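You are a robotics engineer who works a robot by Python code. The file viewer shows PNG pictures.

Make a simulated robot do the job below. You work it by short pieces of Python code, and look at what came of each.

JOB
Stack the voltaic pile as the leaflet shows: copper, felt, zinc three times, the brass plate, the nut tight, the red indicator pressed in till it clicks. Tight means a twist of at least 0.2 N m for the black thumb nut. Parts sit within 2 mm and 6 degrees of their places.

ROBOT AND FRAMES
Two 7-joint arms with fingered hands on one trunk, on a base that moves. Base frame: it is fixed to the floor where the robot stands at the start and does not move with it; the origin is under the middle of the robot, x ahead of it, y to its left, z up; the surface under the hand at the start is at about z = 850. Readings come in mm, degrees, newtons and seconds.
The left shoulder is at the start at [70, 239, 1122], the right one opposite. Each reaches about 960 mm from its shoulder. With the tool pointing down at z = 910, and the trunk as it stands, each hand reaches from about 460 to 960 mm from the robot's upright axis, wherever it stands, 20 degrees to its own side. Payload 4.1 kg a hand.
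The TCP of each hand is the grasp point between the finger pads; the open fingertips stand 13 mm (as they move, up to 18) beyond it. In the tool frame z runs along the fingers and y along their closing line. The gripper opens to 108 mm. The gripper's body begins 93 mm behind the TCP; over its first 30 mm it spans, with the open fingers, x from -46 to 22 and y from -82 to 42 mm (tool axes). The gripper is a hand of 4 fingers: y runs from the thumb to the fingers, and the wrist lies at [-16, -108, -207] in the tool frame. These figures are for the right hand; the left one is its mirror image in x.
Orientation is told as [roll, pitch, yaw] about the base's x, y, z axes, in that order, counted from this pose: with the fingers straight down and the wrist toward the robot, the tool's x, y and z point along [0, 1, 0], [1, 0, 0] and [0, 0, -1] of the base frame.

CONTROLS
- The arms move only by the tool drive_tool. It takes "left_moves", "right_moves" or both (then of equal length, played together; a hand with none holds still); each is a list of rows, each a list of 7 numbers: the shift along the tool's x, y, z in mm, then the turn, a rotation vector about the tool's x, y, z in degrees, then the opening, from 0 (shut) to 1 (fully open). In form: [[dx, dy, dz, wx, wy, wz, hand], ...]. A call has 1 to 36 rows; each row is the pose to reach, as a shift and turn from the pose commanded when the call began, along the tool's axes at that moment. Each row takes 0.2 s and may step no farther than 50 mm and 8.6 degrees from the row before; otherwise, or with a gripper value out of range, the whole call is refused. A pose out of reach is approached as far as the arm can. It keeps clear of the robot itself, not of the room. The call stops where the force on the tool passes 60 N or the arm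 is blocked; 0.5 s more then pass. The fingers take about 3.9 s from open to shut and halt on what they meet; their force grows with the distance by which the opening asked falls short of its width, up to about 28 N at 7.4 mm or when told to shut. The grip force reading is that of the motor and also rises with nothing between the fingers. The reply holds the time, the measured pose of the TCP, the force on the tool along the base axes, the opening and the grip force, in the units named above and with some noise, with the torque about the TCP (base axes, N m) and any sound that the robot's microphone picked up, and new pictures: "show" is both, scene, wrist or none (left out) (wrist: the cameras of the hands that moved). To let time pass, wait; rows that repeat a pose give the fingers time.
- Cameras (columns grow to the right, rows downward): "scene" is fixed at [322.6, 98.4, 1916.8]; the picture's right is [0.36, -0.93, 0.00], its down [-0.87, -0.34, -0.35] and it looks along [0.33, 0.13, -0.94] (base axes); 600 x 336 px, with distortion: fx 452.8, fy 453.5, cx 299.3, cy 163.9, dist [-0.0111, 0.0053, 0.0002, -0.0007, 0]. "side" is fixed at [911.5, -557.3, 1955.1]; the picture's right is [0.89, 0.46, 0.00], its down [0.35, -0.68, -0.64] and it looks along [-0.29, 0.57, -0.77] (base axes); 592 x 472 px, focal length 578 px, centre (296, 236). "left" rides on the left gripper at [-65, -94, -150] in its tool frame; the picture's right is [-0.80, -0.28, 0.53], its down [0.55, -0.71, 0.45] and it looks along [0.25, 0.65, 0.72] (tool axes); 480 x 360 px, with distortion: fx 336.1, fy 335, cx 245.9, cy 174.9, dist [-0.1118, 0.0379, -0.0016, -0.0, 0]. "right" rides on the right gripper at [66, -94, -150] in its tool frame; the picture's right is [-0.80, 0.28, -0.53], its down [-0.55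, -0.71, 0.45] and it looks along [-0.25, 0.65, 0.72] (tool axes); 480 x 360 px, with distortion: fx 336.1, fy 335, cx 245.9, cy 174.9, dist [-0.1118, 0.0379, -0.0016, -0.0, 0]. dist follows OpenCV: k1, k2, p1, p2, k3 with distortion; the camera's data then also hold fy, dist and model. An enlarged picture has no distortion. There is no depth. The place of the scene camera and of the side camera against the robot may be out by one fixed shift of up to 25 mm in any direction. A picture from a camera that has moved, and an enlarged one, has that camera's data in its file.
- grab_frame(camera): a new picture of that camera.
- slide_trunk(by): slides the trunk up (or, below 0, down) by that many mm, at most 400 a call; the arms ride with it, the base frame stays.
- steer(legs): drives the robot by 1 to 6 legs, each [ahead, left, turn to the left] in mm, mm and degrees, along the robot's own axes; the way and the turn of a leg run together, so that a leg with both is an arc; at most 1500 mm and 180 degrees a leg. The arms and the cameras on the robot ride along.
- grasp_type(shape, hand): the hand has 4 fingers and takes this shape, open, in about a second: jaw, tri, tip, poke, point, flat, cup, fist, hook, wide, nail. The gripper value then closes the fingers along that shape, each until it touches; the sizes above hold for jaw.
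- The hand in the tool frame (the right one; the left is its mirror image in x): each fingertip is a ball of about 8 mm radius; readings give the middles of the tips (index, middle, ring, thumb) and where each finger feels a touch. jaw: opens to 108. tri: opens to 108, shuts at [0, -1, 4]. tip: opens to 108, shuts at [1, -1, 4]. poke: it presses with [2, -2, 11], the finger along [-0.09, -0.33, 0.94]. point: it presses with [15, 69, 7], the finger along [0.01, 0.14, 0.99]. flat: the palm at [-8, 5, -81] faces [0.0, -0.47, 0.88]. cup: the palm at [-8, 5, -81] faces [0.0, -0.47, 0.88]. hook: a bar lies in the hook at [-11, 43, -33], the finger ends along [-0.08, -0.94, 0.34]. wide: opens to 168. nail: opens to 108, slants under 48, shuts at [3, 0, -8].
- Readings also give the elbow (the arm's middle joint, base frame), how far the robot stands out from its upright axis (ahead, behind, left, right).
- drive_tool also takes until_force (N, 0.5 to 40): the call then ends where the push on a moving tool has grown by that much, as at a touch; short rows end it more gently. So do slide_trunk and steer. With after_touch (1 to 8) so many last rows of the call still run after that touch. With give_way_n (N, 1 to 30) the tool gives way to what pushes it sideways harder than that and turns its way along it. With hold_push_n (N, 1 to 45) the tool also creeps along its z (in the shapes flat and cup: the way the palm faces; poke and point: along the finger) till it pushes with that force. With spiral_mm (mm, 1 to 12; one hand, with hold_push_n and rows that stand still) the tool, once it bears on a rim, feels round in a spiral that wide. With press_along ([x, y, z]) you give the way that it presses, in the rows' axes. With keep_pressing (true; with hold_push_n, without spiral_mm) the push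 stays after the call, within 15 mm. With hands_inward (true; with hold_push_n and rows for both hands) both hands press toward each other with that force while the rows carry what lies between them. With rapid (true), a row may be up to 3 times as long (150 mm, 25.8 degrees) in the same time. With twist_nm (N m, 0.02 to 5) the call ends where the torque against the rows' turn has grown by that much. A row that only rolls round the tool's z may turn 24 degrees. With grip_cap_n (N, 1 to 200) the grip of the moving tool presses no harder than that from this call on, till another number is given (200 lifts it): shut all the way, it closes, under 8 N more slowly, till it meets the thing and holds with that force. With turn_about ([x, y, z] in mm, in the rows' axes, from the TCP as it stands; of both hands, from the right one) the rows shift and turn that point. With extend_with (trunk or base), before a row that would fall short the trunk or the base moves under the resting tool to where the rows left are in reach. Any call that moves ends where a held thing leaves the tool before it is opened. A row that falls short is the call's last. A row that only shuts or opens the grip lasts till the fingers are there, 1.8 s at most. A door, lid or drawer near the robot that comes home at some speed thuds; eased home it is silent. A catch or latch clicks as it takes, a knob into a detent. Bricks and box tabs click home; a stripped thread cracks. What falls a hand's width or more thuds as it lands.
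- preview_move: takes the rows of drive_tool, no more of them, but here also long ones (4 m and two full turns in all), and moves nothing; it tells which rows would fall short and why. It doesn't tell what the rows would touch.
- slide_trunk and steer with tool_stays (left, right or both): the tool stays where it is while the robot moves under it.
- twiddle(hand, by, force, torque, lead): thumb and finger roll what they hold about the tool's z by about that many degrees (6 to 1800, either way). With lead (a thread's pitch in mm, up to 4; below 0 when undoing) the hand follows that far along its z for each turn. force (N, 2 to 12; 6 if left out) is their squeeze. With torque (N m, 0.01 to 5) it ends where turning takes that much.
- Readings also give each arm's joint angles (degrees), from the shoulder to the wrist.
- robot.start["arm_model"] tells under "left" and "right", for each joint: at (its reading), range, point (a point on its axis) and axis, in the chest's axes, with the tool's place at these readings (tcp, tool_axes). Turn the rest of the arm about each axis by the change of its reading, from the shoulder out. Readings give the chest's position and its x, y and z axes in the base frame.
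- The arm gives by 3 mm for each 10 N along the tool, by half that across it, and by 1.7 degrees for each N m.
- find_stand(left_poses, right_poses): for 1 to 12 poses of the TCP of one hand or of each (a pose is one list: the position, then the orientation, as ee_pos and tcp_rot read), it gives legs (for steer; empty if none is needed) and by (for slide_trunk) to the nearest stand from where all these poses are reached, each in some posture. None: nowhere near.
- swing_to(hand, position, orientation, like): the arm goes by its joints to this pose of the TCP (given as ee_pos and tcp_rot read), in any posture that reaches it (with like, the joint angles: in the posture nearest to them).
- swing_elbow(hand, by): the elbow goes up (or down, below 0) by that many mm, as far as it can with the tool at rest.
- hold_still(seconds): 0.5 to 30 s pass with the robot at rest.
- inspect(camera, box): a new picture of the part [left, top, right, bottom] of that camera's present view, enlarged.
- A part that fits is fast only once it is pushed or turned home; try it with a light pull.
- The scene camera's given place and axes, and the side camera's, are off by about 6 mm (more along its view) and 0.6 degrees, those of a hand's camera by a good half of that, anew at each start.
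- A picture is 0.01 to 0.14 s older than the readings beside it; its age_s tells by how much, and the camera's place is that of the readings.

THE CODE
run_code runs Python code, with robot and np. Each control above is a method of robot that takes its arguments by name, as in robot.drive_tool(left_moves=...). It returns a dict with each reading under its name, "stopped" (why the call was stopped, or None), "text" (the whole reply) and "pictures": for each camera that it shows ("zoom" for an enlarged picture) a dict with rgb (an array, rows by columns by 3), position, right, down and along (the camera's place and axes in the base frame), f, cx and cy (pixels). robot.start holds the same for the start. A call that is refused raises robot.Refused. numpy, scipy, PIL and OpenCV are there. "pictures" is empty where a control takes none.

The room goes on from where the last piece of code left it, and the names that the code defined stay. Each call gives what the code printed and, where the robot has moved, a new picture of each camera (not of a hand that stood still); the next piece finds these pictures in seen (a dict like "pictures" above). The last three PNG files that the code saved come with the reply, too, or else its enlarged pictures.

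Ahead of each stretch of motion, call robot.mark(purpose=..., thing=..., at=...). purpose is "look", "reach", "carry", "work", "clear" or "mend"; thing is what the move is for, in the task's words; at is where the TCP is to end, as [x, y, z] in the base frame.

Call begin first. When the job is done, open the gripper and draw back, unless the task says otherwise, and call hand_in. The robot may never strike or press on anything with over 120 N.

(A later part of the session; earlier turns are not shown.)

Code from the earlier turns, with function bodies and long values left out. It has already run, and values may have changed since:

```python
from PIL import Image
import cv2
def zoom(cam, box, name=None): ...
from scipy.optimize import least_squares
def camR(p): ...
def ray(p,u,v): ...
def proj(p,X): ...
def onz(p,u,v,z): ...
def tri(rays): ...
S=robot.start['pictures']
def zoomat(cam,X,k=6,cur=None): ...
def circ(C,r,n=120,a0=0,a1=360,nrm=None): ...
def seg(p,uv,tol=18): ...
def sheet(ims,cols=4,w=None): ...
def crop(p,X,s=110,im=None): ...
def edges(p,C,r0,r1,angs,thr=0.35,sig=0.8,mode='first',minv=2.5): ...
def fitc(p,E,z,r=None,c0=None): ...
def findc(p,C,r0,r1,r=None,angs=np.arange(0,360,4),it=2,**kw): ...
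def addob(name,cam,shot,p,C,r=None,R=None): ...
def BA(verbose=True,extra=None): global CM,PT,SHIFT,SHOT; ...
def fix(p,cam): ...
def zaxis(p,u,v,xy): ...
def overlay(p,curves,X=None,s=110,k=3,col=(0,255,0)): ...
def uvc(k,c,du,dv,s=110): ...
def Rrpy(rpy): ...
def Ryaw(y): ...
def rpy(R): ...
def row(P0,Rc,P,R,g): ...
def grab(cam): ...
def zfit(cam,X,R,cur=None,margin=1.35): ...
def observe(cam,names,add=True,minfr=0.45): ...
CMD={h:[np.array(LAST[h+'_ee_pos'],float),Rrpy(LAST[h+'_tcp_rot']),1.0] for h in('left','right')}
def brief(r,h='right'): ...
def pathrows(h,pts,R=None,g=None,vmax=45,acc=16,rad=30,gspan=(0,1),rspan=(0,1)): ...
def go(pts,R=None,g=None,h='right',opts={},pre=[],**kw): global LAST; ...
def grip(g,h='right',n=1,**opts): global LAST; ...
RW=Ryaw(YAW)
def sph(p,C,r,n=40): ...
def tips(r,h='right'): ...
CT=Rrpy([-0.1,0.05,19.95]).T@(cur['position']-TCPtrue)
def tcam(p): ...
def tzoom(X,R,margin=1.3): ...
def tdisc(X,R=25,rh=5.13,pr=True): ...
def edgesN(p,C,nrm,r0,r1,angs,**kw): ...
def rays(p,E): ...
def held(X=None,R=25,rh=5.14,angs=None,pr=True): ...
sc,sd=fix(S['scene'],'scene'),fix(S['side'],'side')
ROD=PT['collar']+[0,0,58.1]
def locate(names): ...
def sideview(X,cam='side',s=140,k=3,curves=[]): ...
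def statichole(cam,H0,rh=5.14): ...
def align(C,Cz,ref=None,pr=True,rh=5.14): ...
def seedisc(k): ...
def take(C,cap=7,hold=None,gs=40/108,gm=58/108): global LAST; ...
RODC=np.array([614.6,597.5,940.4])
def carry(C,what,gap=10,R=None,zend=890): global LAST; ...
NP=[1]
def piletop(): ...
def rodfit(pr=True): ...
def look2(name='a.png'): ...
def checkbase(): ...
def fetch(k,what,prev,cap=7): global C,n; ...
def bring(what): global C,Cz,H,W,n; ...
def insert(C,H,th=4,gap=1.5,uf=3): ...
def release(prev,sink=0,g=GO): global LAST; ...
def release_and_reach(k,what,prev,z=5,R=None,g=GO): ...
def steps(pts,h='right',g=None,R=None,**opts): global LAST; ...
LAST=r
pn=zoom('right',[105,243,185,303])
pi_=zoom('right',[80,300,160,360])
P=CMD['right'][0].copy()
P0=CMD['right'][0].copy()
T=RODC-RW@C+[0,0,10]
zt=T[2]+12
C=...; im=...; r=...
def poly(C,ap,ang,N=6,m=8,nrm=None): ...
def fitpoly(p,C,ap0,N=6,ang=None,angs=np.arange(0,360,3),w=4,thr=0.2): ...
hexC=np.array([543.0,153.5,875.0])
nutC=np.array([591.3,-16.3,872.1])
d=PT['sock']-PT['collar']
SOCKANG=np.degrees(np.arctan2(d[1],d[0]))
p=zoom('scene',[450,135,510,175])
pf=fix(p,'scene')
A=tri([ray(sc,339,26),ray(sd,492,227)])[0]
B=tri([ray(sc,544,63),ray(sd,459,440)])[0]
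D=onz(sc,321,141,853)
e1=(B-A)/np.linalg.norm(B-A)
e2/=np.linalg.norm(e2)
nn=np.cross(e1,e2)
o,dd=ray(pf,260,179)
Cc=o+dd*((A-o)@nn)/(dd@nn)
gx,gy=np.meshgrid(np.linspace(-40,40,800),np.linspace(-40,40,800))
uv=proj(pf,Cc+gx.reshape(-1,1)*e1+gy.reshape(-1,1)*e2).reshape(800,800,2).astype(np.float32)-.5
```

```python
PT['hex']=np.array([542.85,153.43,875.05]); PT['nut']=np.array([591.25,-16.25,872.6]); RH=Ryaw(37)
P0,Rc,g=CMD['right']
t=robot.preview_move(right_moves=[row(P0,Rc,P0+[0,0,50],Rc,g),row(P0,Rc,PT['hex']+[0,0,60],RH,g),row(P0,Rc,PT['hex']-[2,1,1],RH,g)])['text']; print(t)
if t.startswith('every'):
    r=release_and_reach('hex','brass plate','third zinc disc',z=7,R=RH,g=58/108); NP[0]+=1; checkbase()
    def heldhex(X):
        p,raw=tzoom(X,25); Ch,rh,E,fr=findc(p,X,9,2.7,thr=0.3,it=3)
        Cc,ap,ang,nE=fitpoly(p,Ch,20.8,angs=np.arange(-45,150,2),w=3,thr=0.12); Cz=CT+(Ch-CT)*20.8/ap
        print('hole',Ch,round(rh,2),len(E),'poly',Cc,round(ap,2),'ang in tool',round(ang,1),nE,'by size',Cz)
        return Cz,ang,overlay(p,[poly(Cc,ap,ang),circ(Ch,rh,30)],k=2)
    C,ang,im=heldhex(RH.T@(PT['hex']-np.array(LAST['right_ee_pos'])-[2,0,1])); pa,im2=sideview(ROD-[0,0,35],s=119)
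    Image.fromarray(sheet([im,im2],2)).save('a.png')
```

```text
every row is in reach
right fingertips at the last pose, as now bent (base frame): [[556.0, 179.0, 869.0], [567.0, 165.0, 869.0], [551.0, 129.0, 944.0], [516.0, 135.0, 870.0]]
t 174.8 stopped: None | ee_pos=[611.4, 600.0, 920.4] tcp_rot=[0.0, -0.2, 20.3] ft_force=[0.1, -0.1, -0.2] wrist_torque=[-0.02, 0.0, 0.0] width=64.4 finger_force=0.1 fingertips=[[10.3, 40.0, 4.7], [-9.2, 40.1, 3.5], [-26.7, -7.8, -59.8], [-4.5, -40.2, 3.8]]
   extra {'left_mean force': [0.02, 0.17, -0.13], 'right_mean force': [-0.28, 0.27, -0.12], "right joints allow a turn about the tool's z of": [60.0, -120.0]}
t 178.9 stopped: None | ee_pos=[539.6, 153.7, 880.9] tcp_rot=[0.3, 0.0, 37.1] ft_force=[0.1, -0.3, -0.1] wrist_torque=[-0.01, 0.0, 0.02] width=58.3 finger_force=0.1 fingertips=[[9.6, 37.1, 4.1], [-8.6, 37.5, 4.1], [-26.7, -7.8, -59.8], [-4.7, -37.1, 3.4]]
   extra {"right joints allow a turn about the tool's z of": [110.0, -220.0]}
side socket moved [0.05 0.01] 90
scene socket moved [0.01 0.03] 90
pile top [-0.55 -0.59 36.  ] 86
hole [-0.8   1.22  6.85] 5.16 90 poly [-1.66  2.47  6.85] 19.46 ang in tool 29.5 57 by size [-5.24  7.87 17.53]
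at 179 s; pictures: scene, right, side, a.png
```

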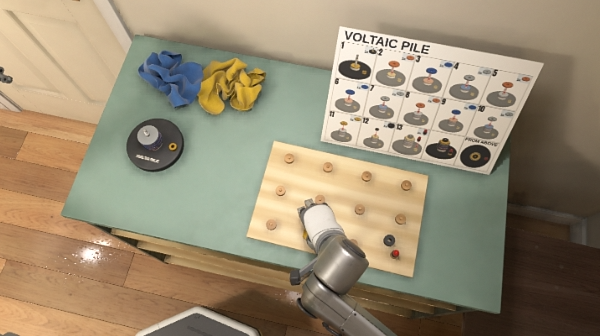

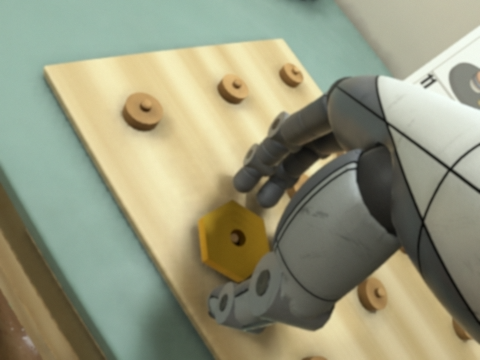

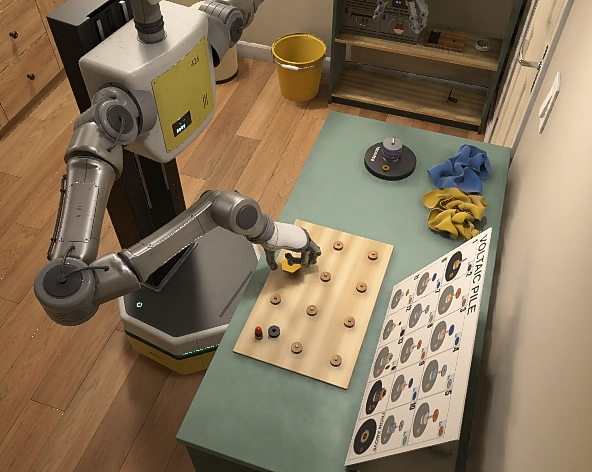

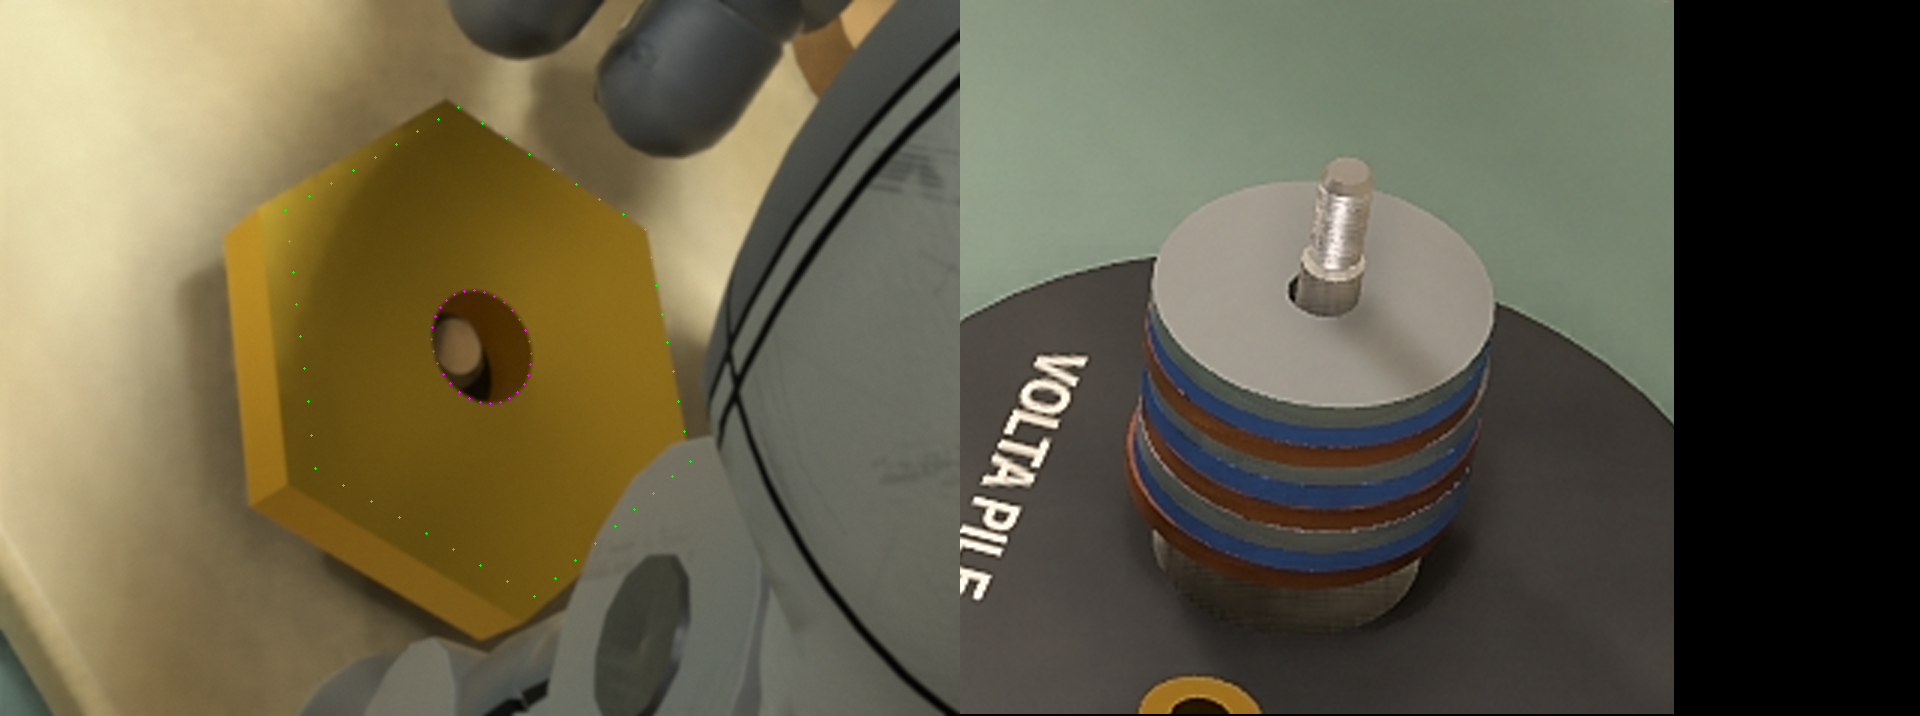

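```python
def heldpoly(X,ap0=20.8,N=6,rh0=5.14,angs=np.arange(10,150,2),Rz=25):
    p,raw=tzoom(X,Rz); Ch,rh,E,fr=findc(p,X,rh0+4,rh0-2.5,mode='max',it=3); Ch,rh,E,fr=findc(p,Ch,rh0+1.5,rh0-1,thr=0.3,minv=1.0)
    E2=edges(p,Ch,ap0-2,ap0/np.cos(np.pi/N)+1.5,angs,mode='max'); Q=np.array([onz(p,u,v,Ch[2])[:2] for u,v in E2])-Ch[:2]; per=360/N
    def f(x):
        a=np.radians(x[1]+per*np.arange(N)); return (Q@np.array([np.cos(a),np.sin(a)])).max(1)-x[0]
    s=min((least_squares(f,[ap0,a0],loss='cauchy',f_scale=0.1) for a0 in np.arange(0,per,per/12)),key=lambda s:s.cost); ap,ang=s.x
    Cz=CT+(Ch-CT)*ap0/ap
    print('hole',Ch,round(rh,2),len(E),'ap',round(ap,2),'ang in tool',round(ang%per,1),(np.abs(f(s.x))<0.2).sum(),'by size',Cz)
    return Cz,ang%per,overlay(p,[poly(Ch,ap,ang,N),circ(Ch,rh,30)],k=2)
C,ang,im=heldpoly(np.array([-0.8,1.22,6.85]))
if abs(C[2]-7)<2:
    take(C,9,hold=np.array([0,0.7,0.0]),gs=30/108,gm=50/108); C,ang,im=heldpoly(np.array([0,0.7,0.0]))
Image.fromarray(im).save('a.png')
```

```text
hole [-0.79  1.25  6.85] 5.16 90 ap 20.69 ang in tool 30.0 70 by size [-1.12  1.74  7.64]
t 181.3 stopped: None | ee_pos=[539.0, 155.1, 872.7] tcp_rot=[0.2, 0.0, 37.0] ft_force=[0.5, -0.9, -0.5] wrist_torque=[0.03, -0.03, 0.03] width=37.0 finger_force=8.9 fingertips=[[10.8, 25.9, 4.0], [-10.2, 24.7, 3.1], [-27.2, -6.6, -68.0], [-1.8, -26.7, 3.1]]
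   extra {'left_mean force': [-0.19, -0.27, -0.15], 'right_mean force': [0.21, -0.29, -0.21], 'right_touch': [[7.4, 21.4, 4.2], [-6.3, 18.9, 3.2], None, [1.5, -21.6, 2.9]], "right joints allow a turn about the tool's z of": [110.0, -220.0]}
cmd [541.23 152.54 873.83]
hole [0.84 1.54 0.  ] 5.24 90 ap 20.97 ang in tool 36.1 53 by size [ 1.34  0.78 -1.17]
at 181 s; pictures: scene, right, side, a.png
```

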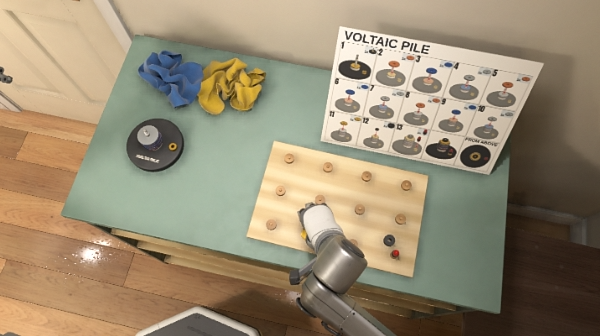

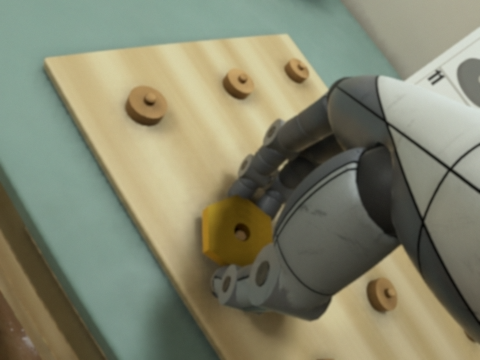

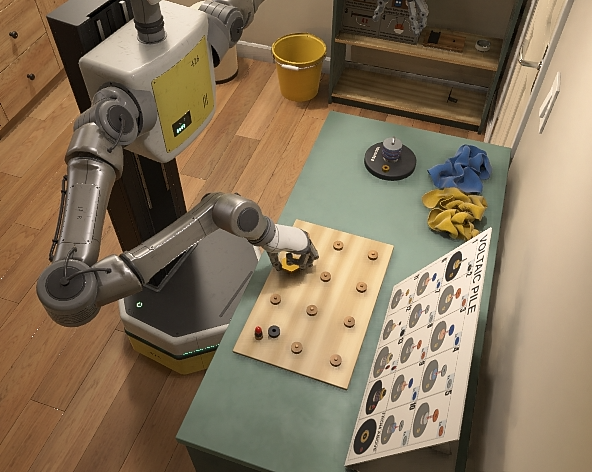

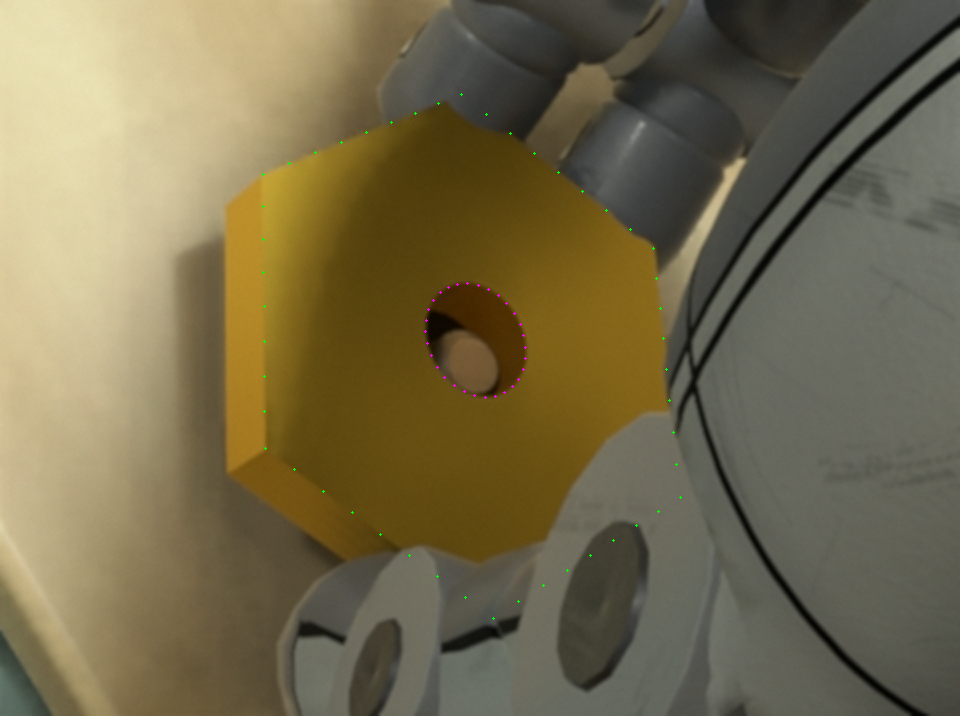

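```python
r=carry(C,'brass plate',gap=13,R=Ryaw(43),zend=926)
if not r['stopped']:
    C,ang,im=heldpoly(C); W,Cz,im2=rodfit(); H=align(C,Cz,W)
    print('flat faces',(r['right_tcp_rot'][2]+90-ang)%60, 'by readings',np.array(LAST['right_ee_pos'])+CMD['right'][1]@C-ROD)
    pa,im2=sideview(ROD-[0,0,5],s=119); Image.fromarray(sheet([im,im2],2)).save('a.png'); print(fitpoly(pa,H,20.8,w=2.5))
```

```text
t 186.2 stopped: None | ee_pos=[612.8, 598.6, 950.9] tcp_rot=[-0.1, 0.1, 43.2] ft_force=[-0.6, 0.7, -0.7] wrist_torque=[0.01, 0.03, 0.0] width=36.7 finger_force=9.5 fingertips=[[10.8, 25.9, 4.0], [-10.2, 24.7, 3.1], [-26.6, -4.2, -70.4], [-1.4, -28.3, 2.3]]
   extra {'right_touch': [[7.4, 20.8, 4.0], [-5.9, 19.0, 4.3], None, [-0.3, -21.8, 3.1]], "right joints allow a turn about the tool's z of": [80.0, -100.0]}
cmd [615.2  595.51 951.13] e [-2.4   3.09 -0.23]
hole [ 1.44  0.52 -1.17] 5.27 87 ap 20.7 ang in tool 36.3 43 by size [ 1.14  0.98 -0.46]
pile top [-0.56 -0.58 36.  ] 64 in tool [-0.76  1.03 33.22] by size [-0.8   1.08 33.31] 54
hand [-1.96  0.85 11.67] side [-2.33  0.89 11.67] 5.1 82 fused [-2.23  0.75 11.84]
flat faces 36.91213570681131 by readings [-2.86  0.98 10.08]
(array([613.78, 599.9 , 953.12]), np.float64(20.112686050344983), np.float64(37.12212822346116), 75)
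at 186 s; pictures: scene, right, side, a.png
```

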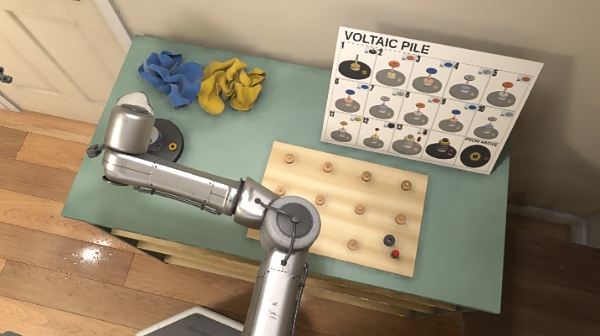

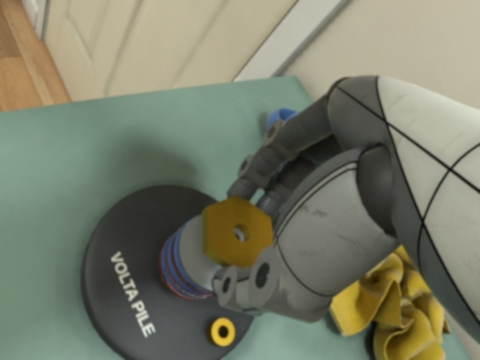

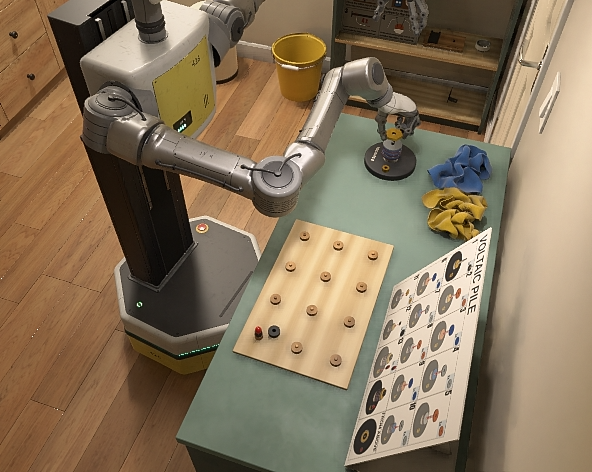

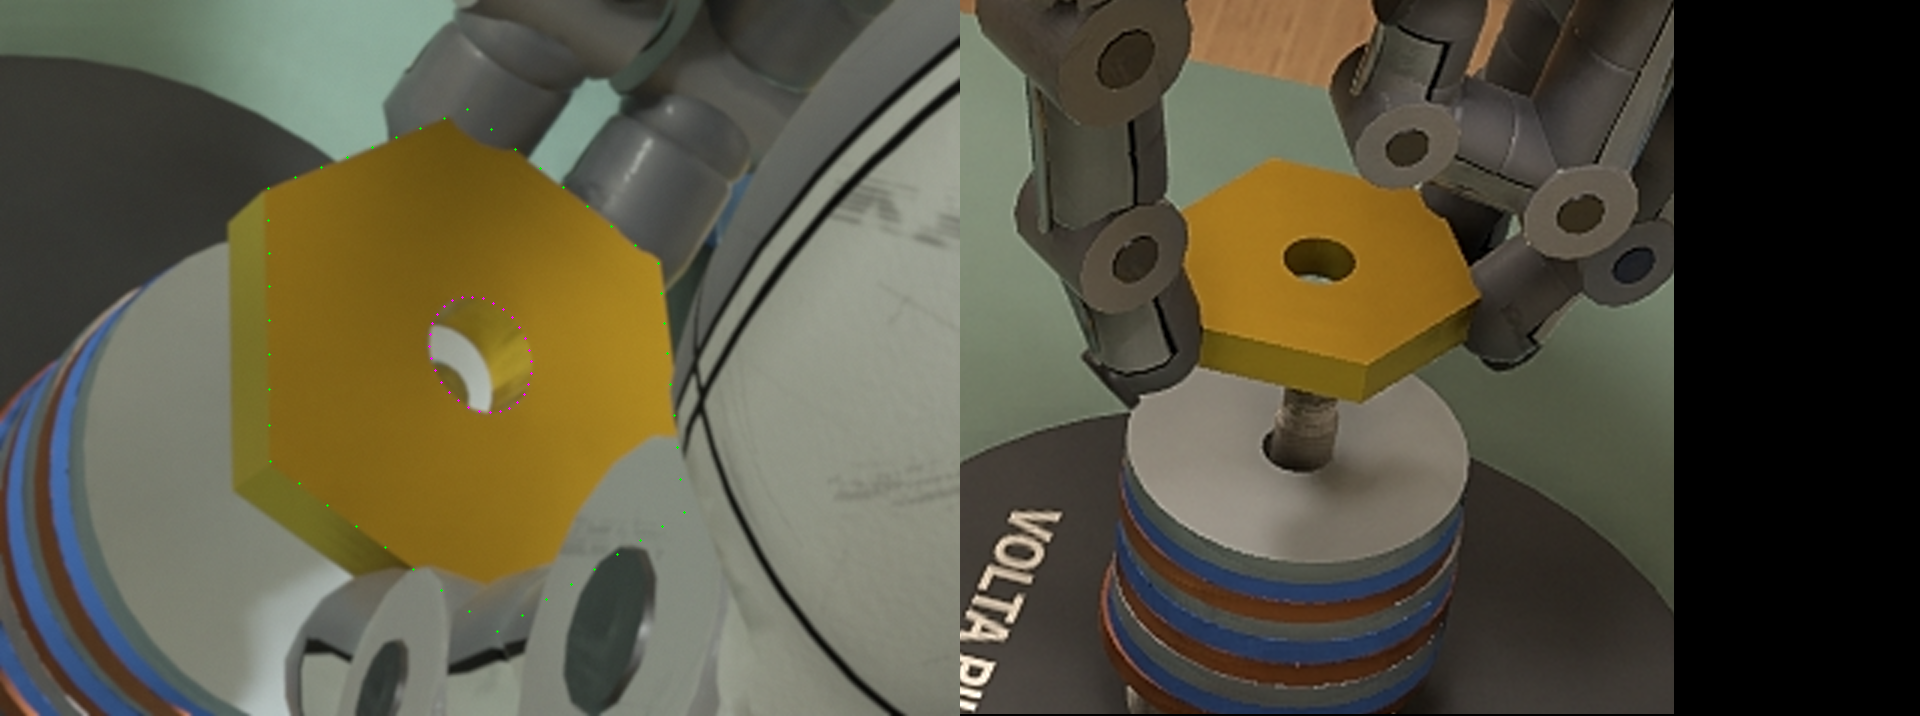

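```python
P=CMD['right'][0].copy(); T=P+(ROD-H)*[0.9,0.9,1]; print(T+CMD['right'][1]@C)
r=steps([T+[0,0,z] for z in (10.5,8.5,7,5.5,3,0,-4,-7.5,-9.5,-11.5,-13,-14.5)],until_force=3)
print('gap',r['right_ee_pos'][2]-(T[2]-15.1))
pa,im2=sideview(ROD-[0,0,15],s=119); p,raw=tzoom(C,25); Image.fromarray(sheet([overlay(p,[poly(C,20.8,ang)],k=2),im2],2)).save('a.png')
```

```text
[617.15 596.34 939.74]
t 189.2 stopped: stopped in row 12 (right hand): the force on the tool changed by as much as was asked; the commanded pose now lies on the row's line, as far along as the tool got | ee_pos=[616.0, 597.5, 928.7] tcp_rot=[-0.1, 0.0, 43.2] ft_force=[0.4, 0.4, -0.5] wrist_torque=[0.0, 0.0, -0.02] width=36.8 finger_force=9.9 fingertips=[[9.6, 24.7, 3.4], [-8.5, 25.7, 4.0], [-26.6, -4.2, -70.4], [-1.4, -28.3, 2.3]]
   extra {'right_touch': [[8.3, 20.1, 3.3], [-5.4, 19.8, 5.2], None, [-0.4, -23.6, 2.2]], "right joints allow a turn about the tool's z of": [80.0, -100.0], 'stopped in row 12 (right hand)': "the force on the tool changed by as much as was asked; the commanded pose now lies on the row's line, as far along as the tool got"}
gap 4.516694690348459
at 189 s; pictures: scene, right, side, a.png
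```

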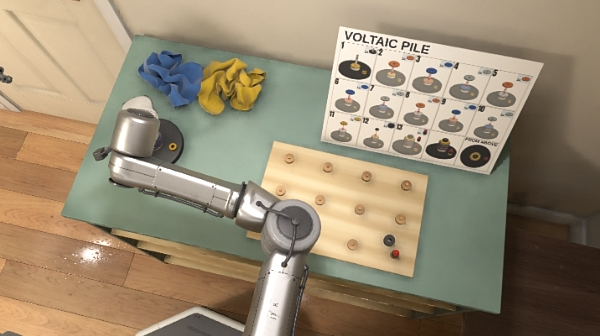

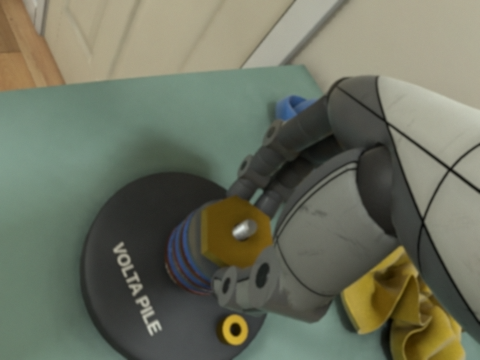

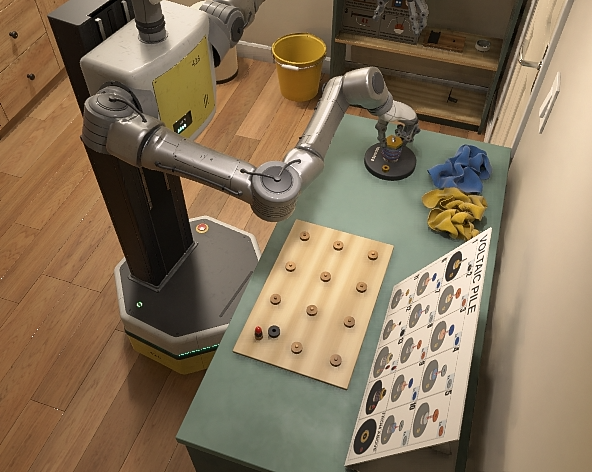

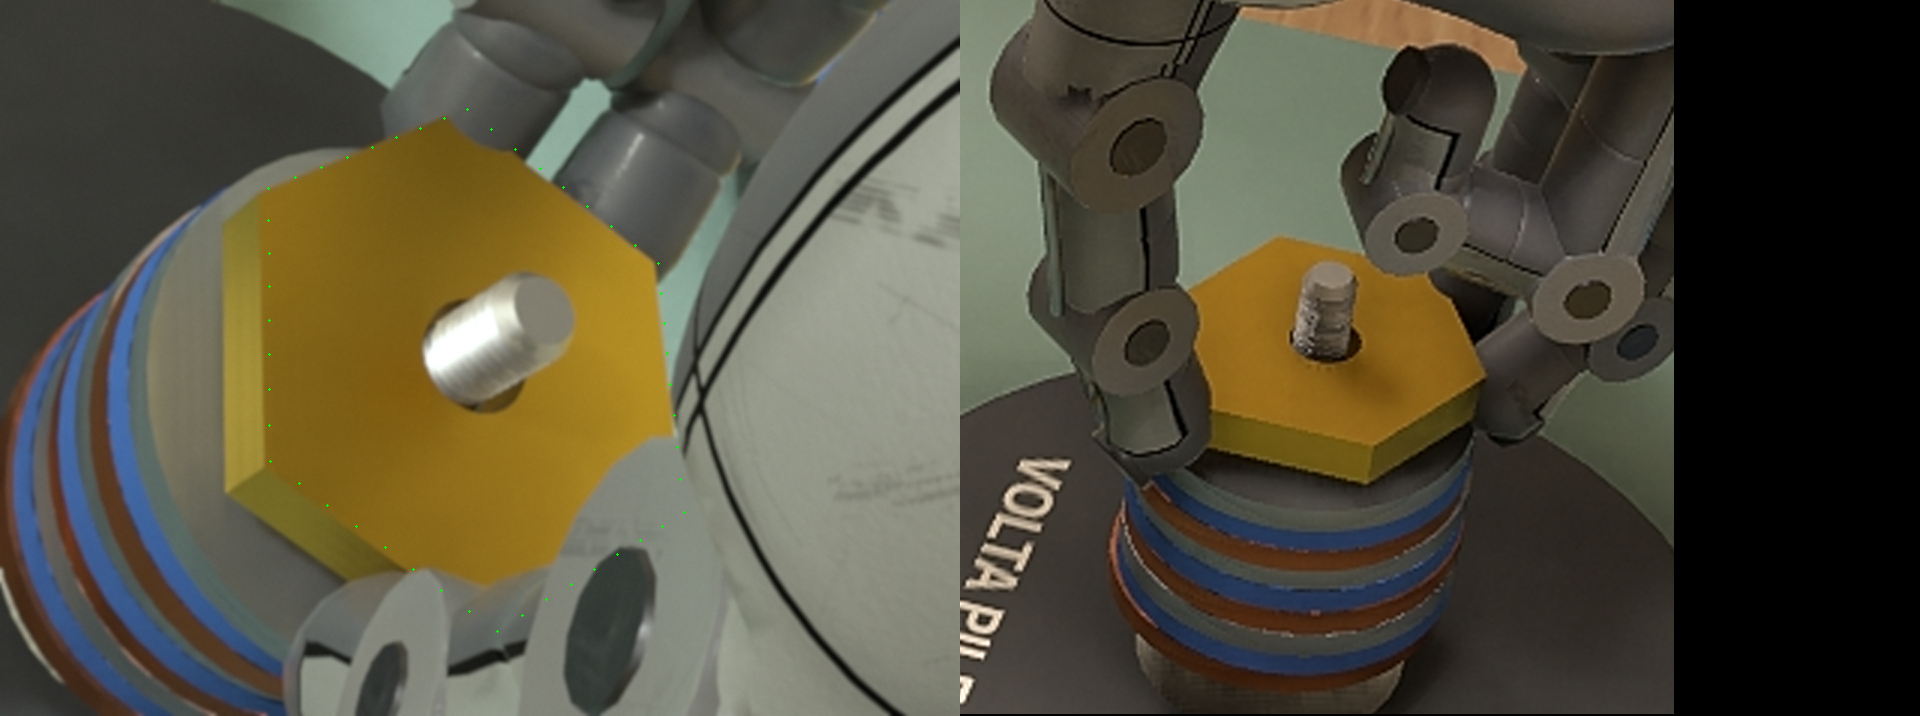

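```python
RN=Ryaw(-40); P0,Rc,g=CMD['right']
t=robot.preview_move(right_moves=[row(P0,Rc,P0+[0,0,50],Rc,g),row(P0,Rc,PT['nut']+[0,0,70],RN,g),row(P0,Rc,PT['nut']-[2,1,1],RN,g)])['text']; print(t)
release('brass plate',0,60/108)
P=CMD['right'][0].copy(); T=PT['nut']+[-2,-1.5,12]
robot.mark(purpose='reach',thing='black thumb nut',at=[*map(float,PT['nut'])])
r=go([[P[0],P[1],975],[T[0],T[1]+10,945]],RN,rad=[18],acc=12,g=0.9,gspan=(0.1,0.9),rspan=(0.08,1))
r=robot.grasp_type(shape='tip',hand='right'); LAST=r; brief(r); CMD['right'][2]=1.0
r=go([T+[0,0,45],T+[0,0,28]],g=38/108,acc=2.5,vmax=4,gspan=(0,0.2),rad=8)
HEXT=PT['collar']+[0,0,43]
def hexcheck():
    for cam in('scene','side'):
        p=fix(zoomat(cam,HEXT,cur=fix(S[cam],cam)),cam)
        try: c,ap,a,nE=fitpoly(p,HEXT,20.8,w=2.0,thr=0.3); print(cam,'plate',c-HEXT,round(ap,2),'angle',round(a,1),nE)
        except Exception: print(cam,'hidden')
hexcheck()
X=RN.T@(PT['nut']-np.array(LAST['right_ee_pos'])-[2.5,0,1])
C,ang,im=heldpoly(X,12.58,12,4.25,np.arange(60,210,2),16); pa,im2=sideview(ROD-[0,0,25],s=119)
Image.fromarray(sheet([im,im2],2)).save('a.png')
pa,im2=sideview(PT['nut']+[0,0,15]); Image.fromarray(im2).save('b.png')
```

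```text
every row is in reach
right fingertips at the last pose, as now bent (base frame): [[612.0, -24.0, 865.0], [600.0, -38.0, 865.0], [566.0, -34.0, 940.0], [564.0, 1.0, 866.0]]
t 190.8 stopped: None | ee_pos=[615.9, 597.7, 928.6] tcp_rot=[-0.1, 0.1, 43.2] ft_force=[-0.5, -0.4, 0.0] wrist_torque=[0.02, 0.0, 0.0] width=60.4 finger_force=0.0 fingertips=[[8.5, 37.1, 3.5], [-9.6, 38.2, 4.5], [-27.4, -7.4, -59.4], [-3.5, -37.3, 3.5]]
   extra {'left_mean force': [-0.2, 0.12, 0.1], 'right_mean force': [-0.22, 0.11, 0.2], "right joints allow a turn about the tool's z of": [80.0, -100.0]}
t 194.9 stopped: None | ee_pos=[587.5, -3.7, 942.8] tcp_rot=[0.2, 0.0, -39.9] ft_force=[0.5, -0.6, 0.2] wrist_torque=[0.0, -0.01, 0.01] width=98.0 finger_force=0.0 fingertips=[[9.7, 55.5, 4.2], [-9.1, 56.0, 3.4], [-26.6, -8.9, -60.0], [-6.6, -56.0, 3.0]]
   extra {"right joints allow a turn about the tool's z of": [70.0, -260.0]}
t 195.8 stopped: None | ee_pos=[587.6, -3.9, 942.8] tcp_rot=[0.1, 0.0, -39.9] ft_force=[-0.3, -0.4, -0.6] wrist_torque=[0.02, 0.0, -0.03] width=100.6 finger_force=0.1 fingertips=[[0.3, 61.0, 2.8], [-10.1, -3.7, -47.4], [-26.6, -8.9, -60.0], [-6.8, -60.6, 1.5]]
t 198.3 stopped: None | ee_pos=[585.4, -17.9, 911.9] tcp_rot=[0.1, 0.0, -39.9] ft_force=[-0.1, 0.8, -0.2] wrist_torque=[0.01, 0.01, 0.02] width=39.5 finger_force=0.0 fingertips=[[-0.5, 25.7, 4.1], [-10.3, -3.9, -50.8], [-26.4, -8.4, -58.4], [-1.8, -28.0, 3.2]]
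   extra {"right joints allow a turn about the tool's z of": [70.0, -260.0]}
scene plate [-0.76  0.42  0.  ] 20.83 angle 33.8 118
side plate [-0.63  0.3   0.  ] 20.8 angle 34.1 114
hole [ 1.09  1.13 40.3 ] 4.31 90 ap 12.62 ang in tool 29.8 75 by size [ 1.29  0.82 39.71]
at 198 s; pictures: scene, right, side, a.png, b.png
```

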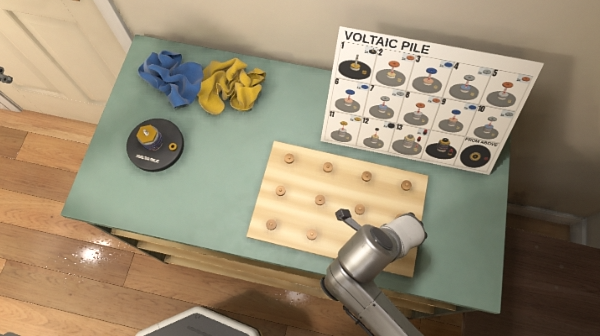

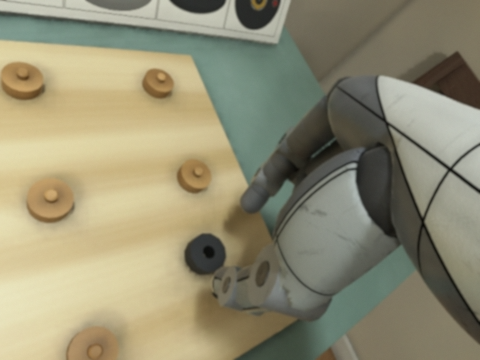

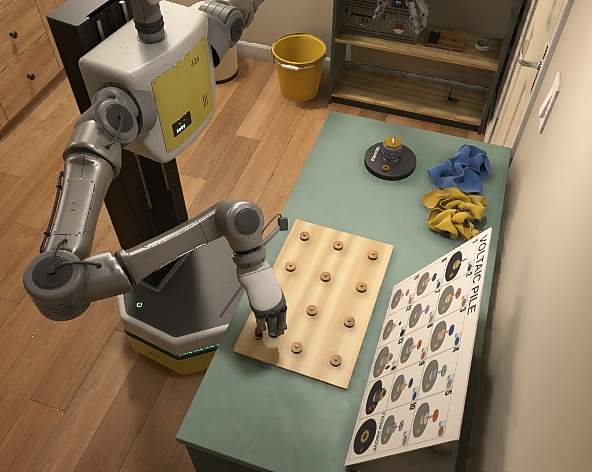

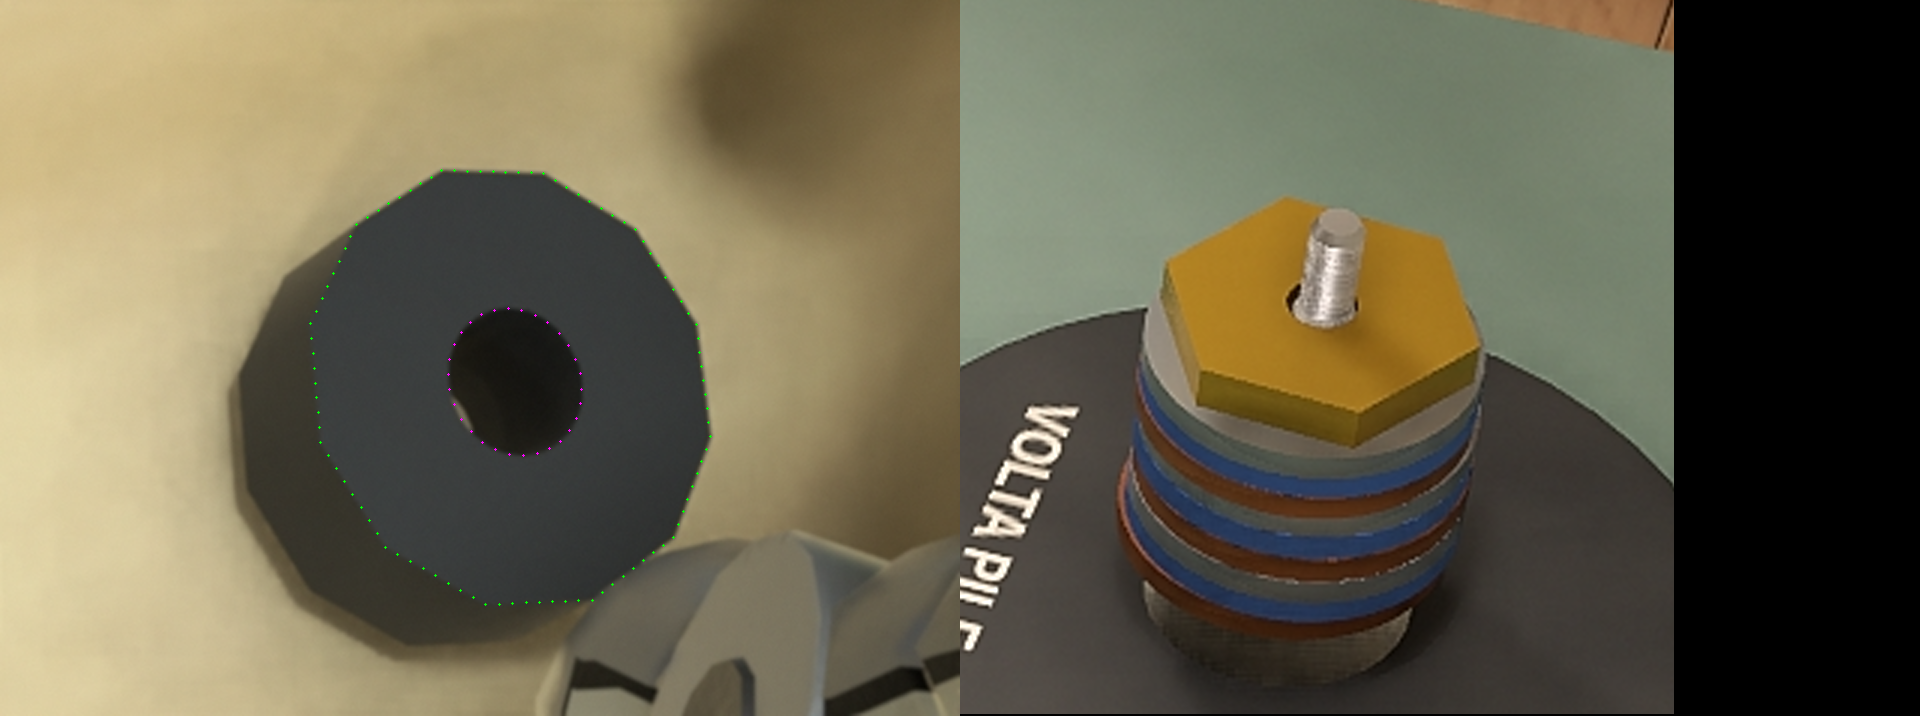

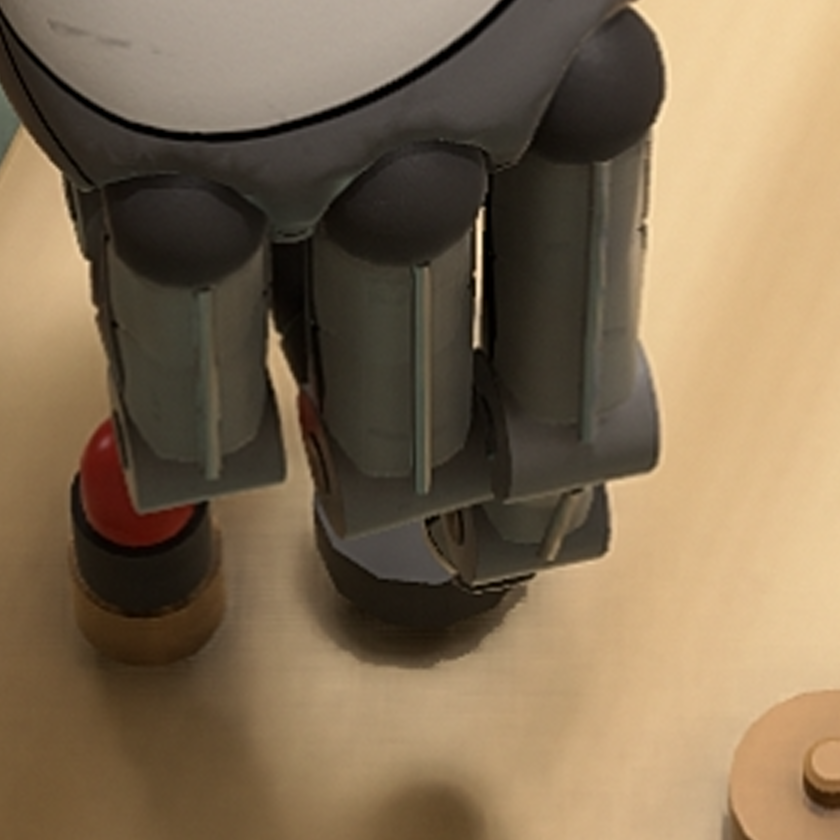

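```python
HN=np.array([-0.5,0.0,1.0])
T=CMD['right'][0]+RN@(C-HN)
r=go([T+[0,0,20],T+[0,0,5]],acc=6,vmax=12,rad=8)
C,ang,im=heldpoly(HN+[0,0,5],12.58,12,4.25,np.arange(40,200,2),16)
if np.linalg.norm(C-HN-[0,0,5])<4:
    take(C,10,hold=HN,gs=12/108,gm=33/108)
    C,ang,im=heldpoly(HN,12.58,12,4.25,np.arange(40,200,2),16)
pa,im2=sideview(PT['nut']+[0,0,10],s=119); Image.fromarray(sheet([im,im2],2)).save('a.png')
```

```text
t 199.9 stopped: None | ee_pos=[588.0, -15.6, 876.4] tcp_rot=[0.1, 0.0, -39.9] ft_force=[-0.2, -0.1, -0.7] wrist_torque=[-0.03, 0.02, 0.0] width=39.5 finger_force=0.1 fingertips=[[-0.5, 25.7, 4.1], [-10.3, -3.9, -50.8], [-26.4, -8.4, -58.4], [-1.8, -28.0, 3.2]]
   extra {"right joints allow a turn about the tool's z of": [70.0, -260.0]}
hole [-2.06  1.31  6.  ] 4.31 90 ap 12.66 ang in tool 29.8 80 by size [-1.65  0.72  5.05]
t 202.0 stopped: None | ee_pos=[587.0, -15.7, 871.5] tcp_rot=[0.1, 0.0, -39.9] ft_force=[-1.1, 0.4, 0.7] wrist_torque=[-0.02, -0.01, 0.03] width=18.8 finger_force=9.8 fingertips=[[-0.5, 17.3, 4.1], [-9.5, -4.2, -58.0], [-27.4, -7.5, -66.1], [-1.0, -17.5, 2.4]]
   extra {'left_mean force': [0.26, 0.12, 0.21], 'right_mean force': [-0.4, -0.22, 1.29], 'right_touch': [[-0.1, 13.8, 5.3], None, None, [0.5, -12.4, 4.4]], "right joints allow a turn about the tool's z of": [70.0, -260.0]}
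cmd [589.32 -17.6  873.6 ]
hole [-1.29  1.69  1.  ] 4.33 90 ap 12.7 ang in tool 3.0 44 by size [-0.66  0.74 -0.46]
at 202 s; pictures: scene, right, side, a.png
```

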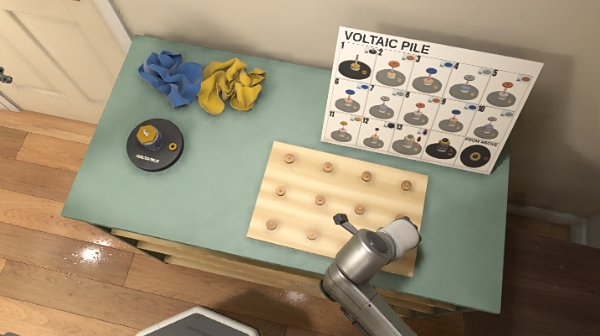

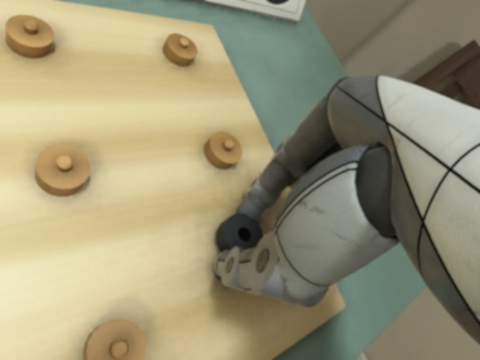

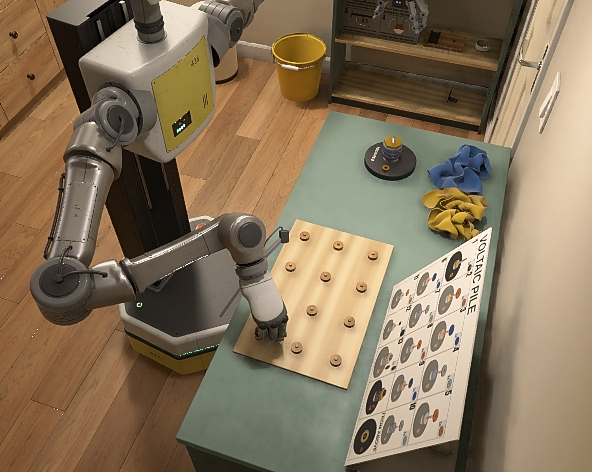

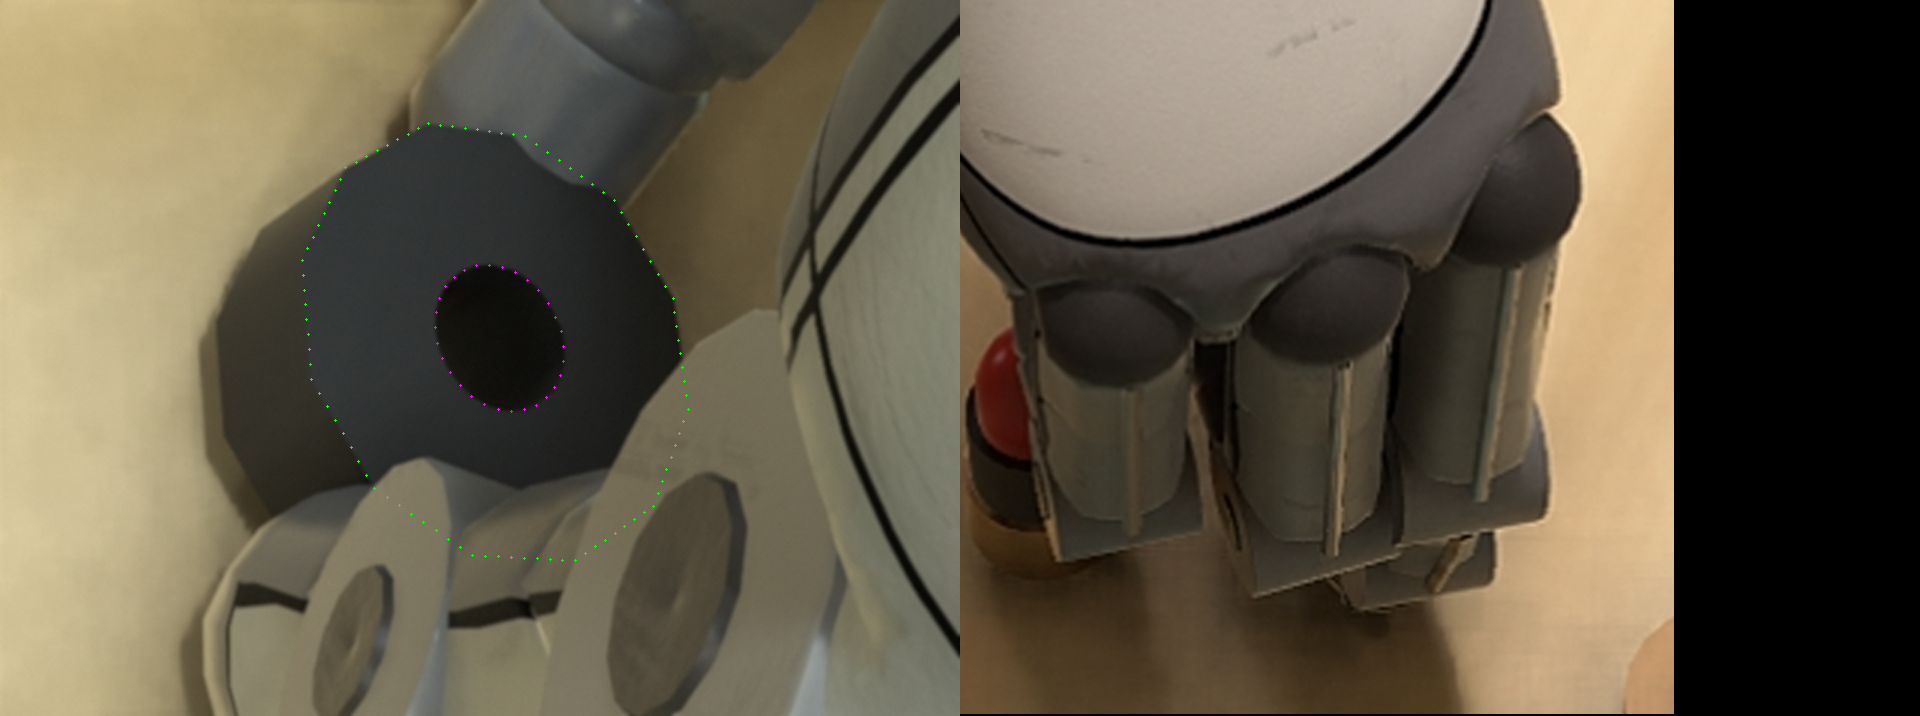

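```python
RODC[:]=[615.4,596.5,939.5]
r=carry(C,'black thumb nut',gap=18,R=RW,zend=940)
def nutpose(X):
    "place and tilt of the nut's top face in the tool frame"
    Cz,ang,_=heldpoly(X,12.6,12,4.28,np.arange(30,190,2),16); p,raw=tzoom(X,16)
    Eh=edges(p,Cz,6,3.2,np.arange(0,360,4),mode='max',minv=1); E=edges(p,Cz,11.3,14.3,np.r_[np.arange(-50,66,1.5),np.arange(118,180,1.5)],thr=0.1,minv=1.0)
    Dh,D=rays(p,Eh),rays(p,E)
    def f(x):
        n=np.array([x[3],x[4],1]); n=n/np.linalg.norm(n); e1=np.cross([0,1.,0],n); e1/=np.linalg.norm(e1); e2=np.cross(n,e1)
        pl=lambda D:(CT+D*(((x[:3]-CT)@n)/(D@n))[:,None]-x[:3])@np.array([e1,e2]).T
        a=np.radians(x[5]+30*np.arange(12))
        return np.r_[np.linalg.norm(pl(Dh),axis=1)-4.29,(pl(D)@np.array([np.cos(a),np.sin(a)])).max(1)-12.6]
    s=least_squares(f,[*Cz,0,0,ang],loss='soft_l1',f_scale=0.08,x_scale=[1,1,1,.03,.03,3]); s=least_squares(f,s.x,loss='cauchy',f_scale=0.05,x_scale=[1,1,1,.03,.03,3]); x=s.x
    n=np.array([x[3],x[4],1]); n/=np.linalg.norm(n); print('nut',x[:3],'tilt',np.degrees(x[3:5]),'ang',round(x[5],1),(np.abs(s.fun)<0.15).sum(),len(s.fun))
    return x[:3],n,overlay(p,[poly(x[:3],12.6,x[5],12,nrm=n),circ(x[:3],4.29,30,nrm=n),poly(x[:3]+12*n,12.6,x[5],12,nrm=n)],k=2)
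def sockfit():
    Rm=Rrpy(LAST['right_tcp_rot']); X=Rm.T@(PT['sock']-np.array(LAST['right_ee_pos'])-[2,0,1]); p,raw=tzoom(X,14)
    Cs,rr,E,fr=findc(p,X,6.5,13,mode='max',it=3); print('socket in tool',Cs,rr,len(E)); return CT+(Cs-CT)*9/rr
def platefit():
    Rm=Rrpy(LAST['right_tcp_rot']); W=HEXT+[-0.7,0.36,0]; X=Rm.T@(W-np.array(LAST['right_ee_pos'])-[2,0,1.5]); p,raw=tzoom(X,25,1.4)
    return W,X,p
if not r['stopped']:
    C,n,im=nutpose(C)
    W,X,p=platefit(); pa,im2=sideview(ROD,s=119)
    Image.fromarray(sheet([im,im2],2)).save('a.png'); Image.fromarray(overlay(p,[poly(X,20.8,110-34)],k=2)).save('b.png')
```

```text
t 208.2 stopped: None | ee_pos=[612.8, 600.1, 955.1] tcp_rot=[0.2, 0.0, 20.0] ft_force=[0.0, 0.7, -0.6] wrist_torque=[0.0, 0.02, 0.05] width=18.0 finger_force=10.3 fingertips=[[0.1, 17.8, 4.8], [-8.5, -2.7, -63.4], [-27.7, -4.3, -71.4], [-0.5, -17.2, 2.9]]
   extra {'right_touch': [[0.6, 13.5, 4.3], None, None, [0.1, -12.5, 3.1]], "right joints allow a turn about the tool's z of": [60.0, -120.0]}
cmd [614.48 596.87 957.04] e [-1.68  3.23 -1.94]
hole [-0.71  1.27 -0.46] 4.25 88 ap 12.39 ang in tool 4.1 50 by size [-1.79  2.88  2.01]
nut [-0.83  1.45 -0.16] tilt [-0.15 -1.44] ang 3.7 194 203
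at 208 s; pictures: scene, right, side, a.png, b.png
```

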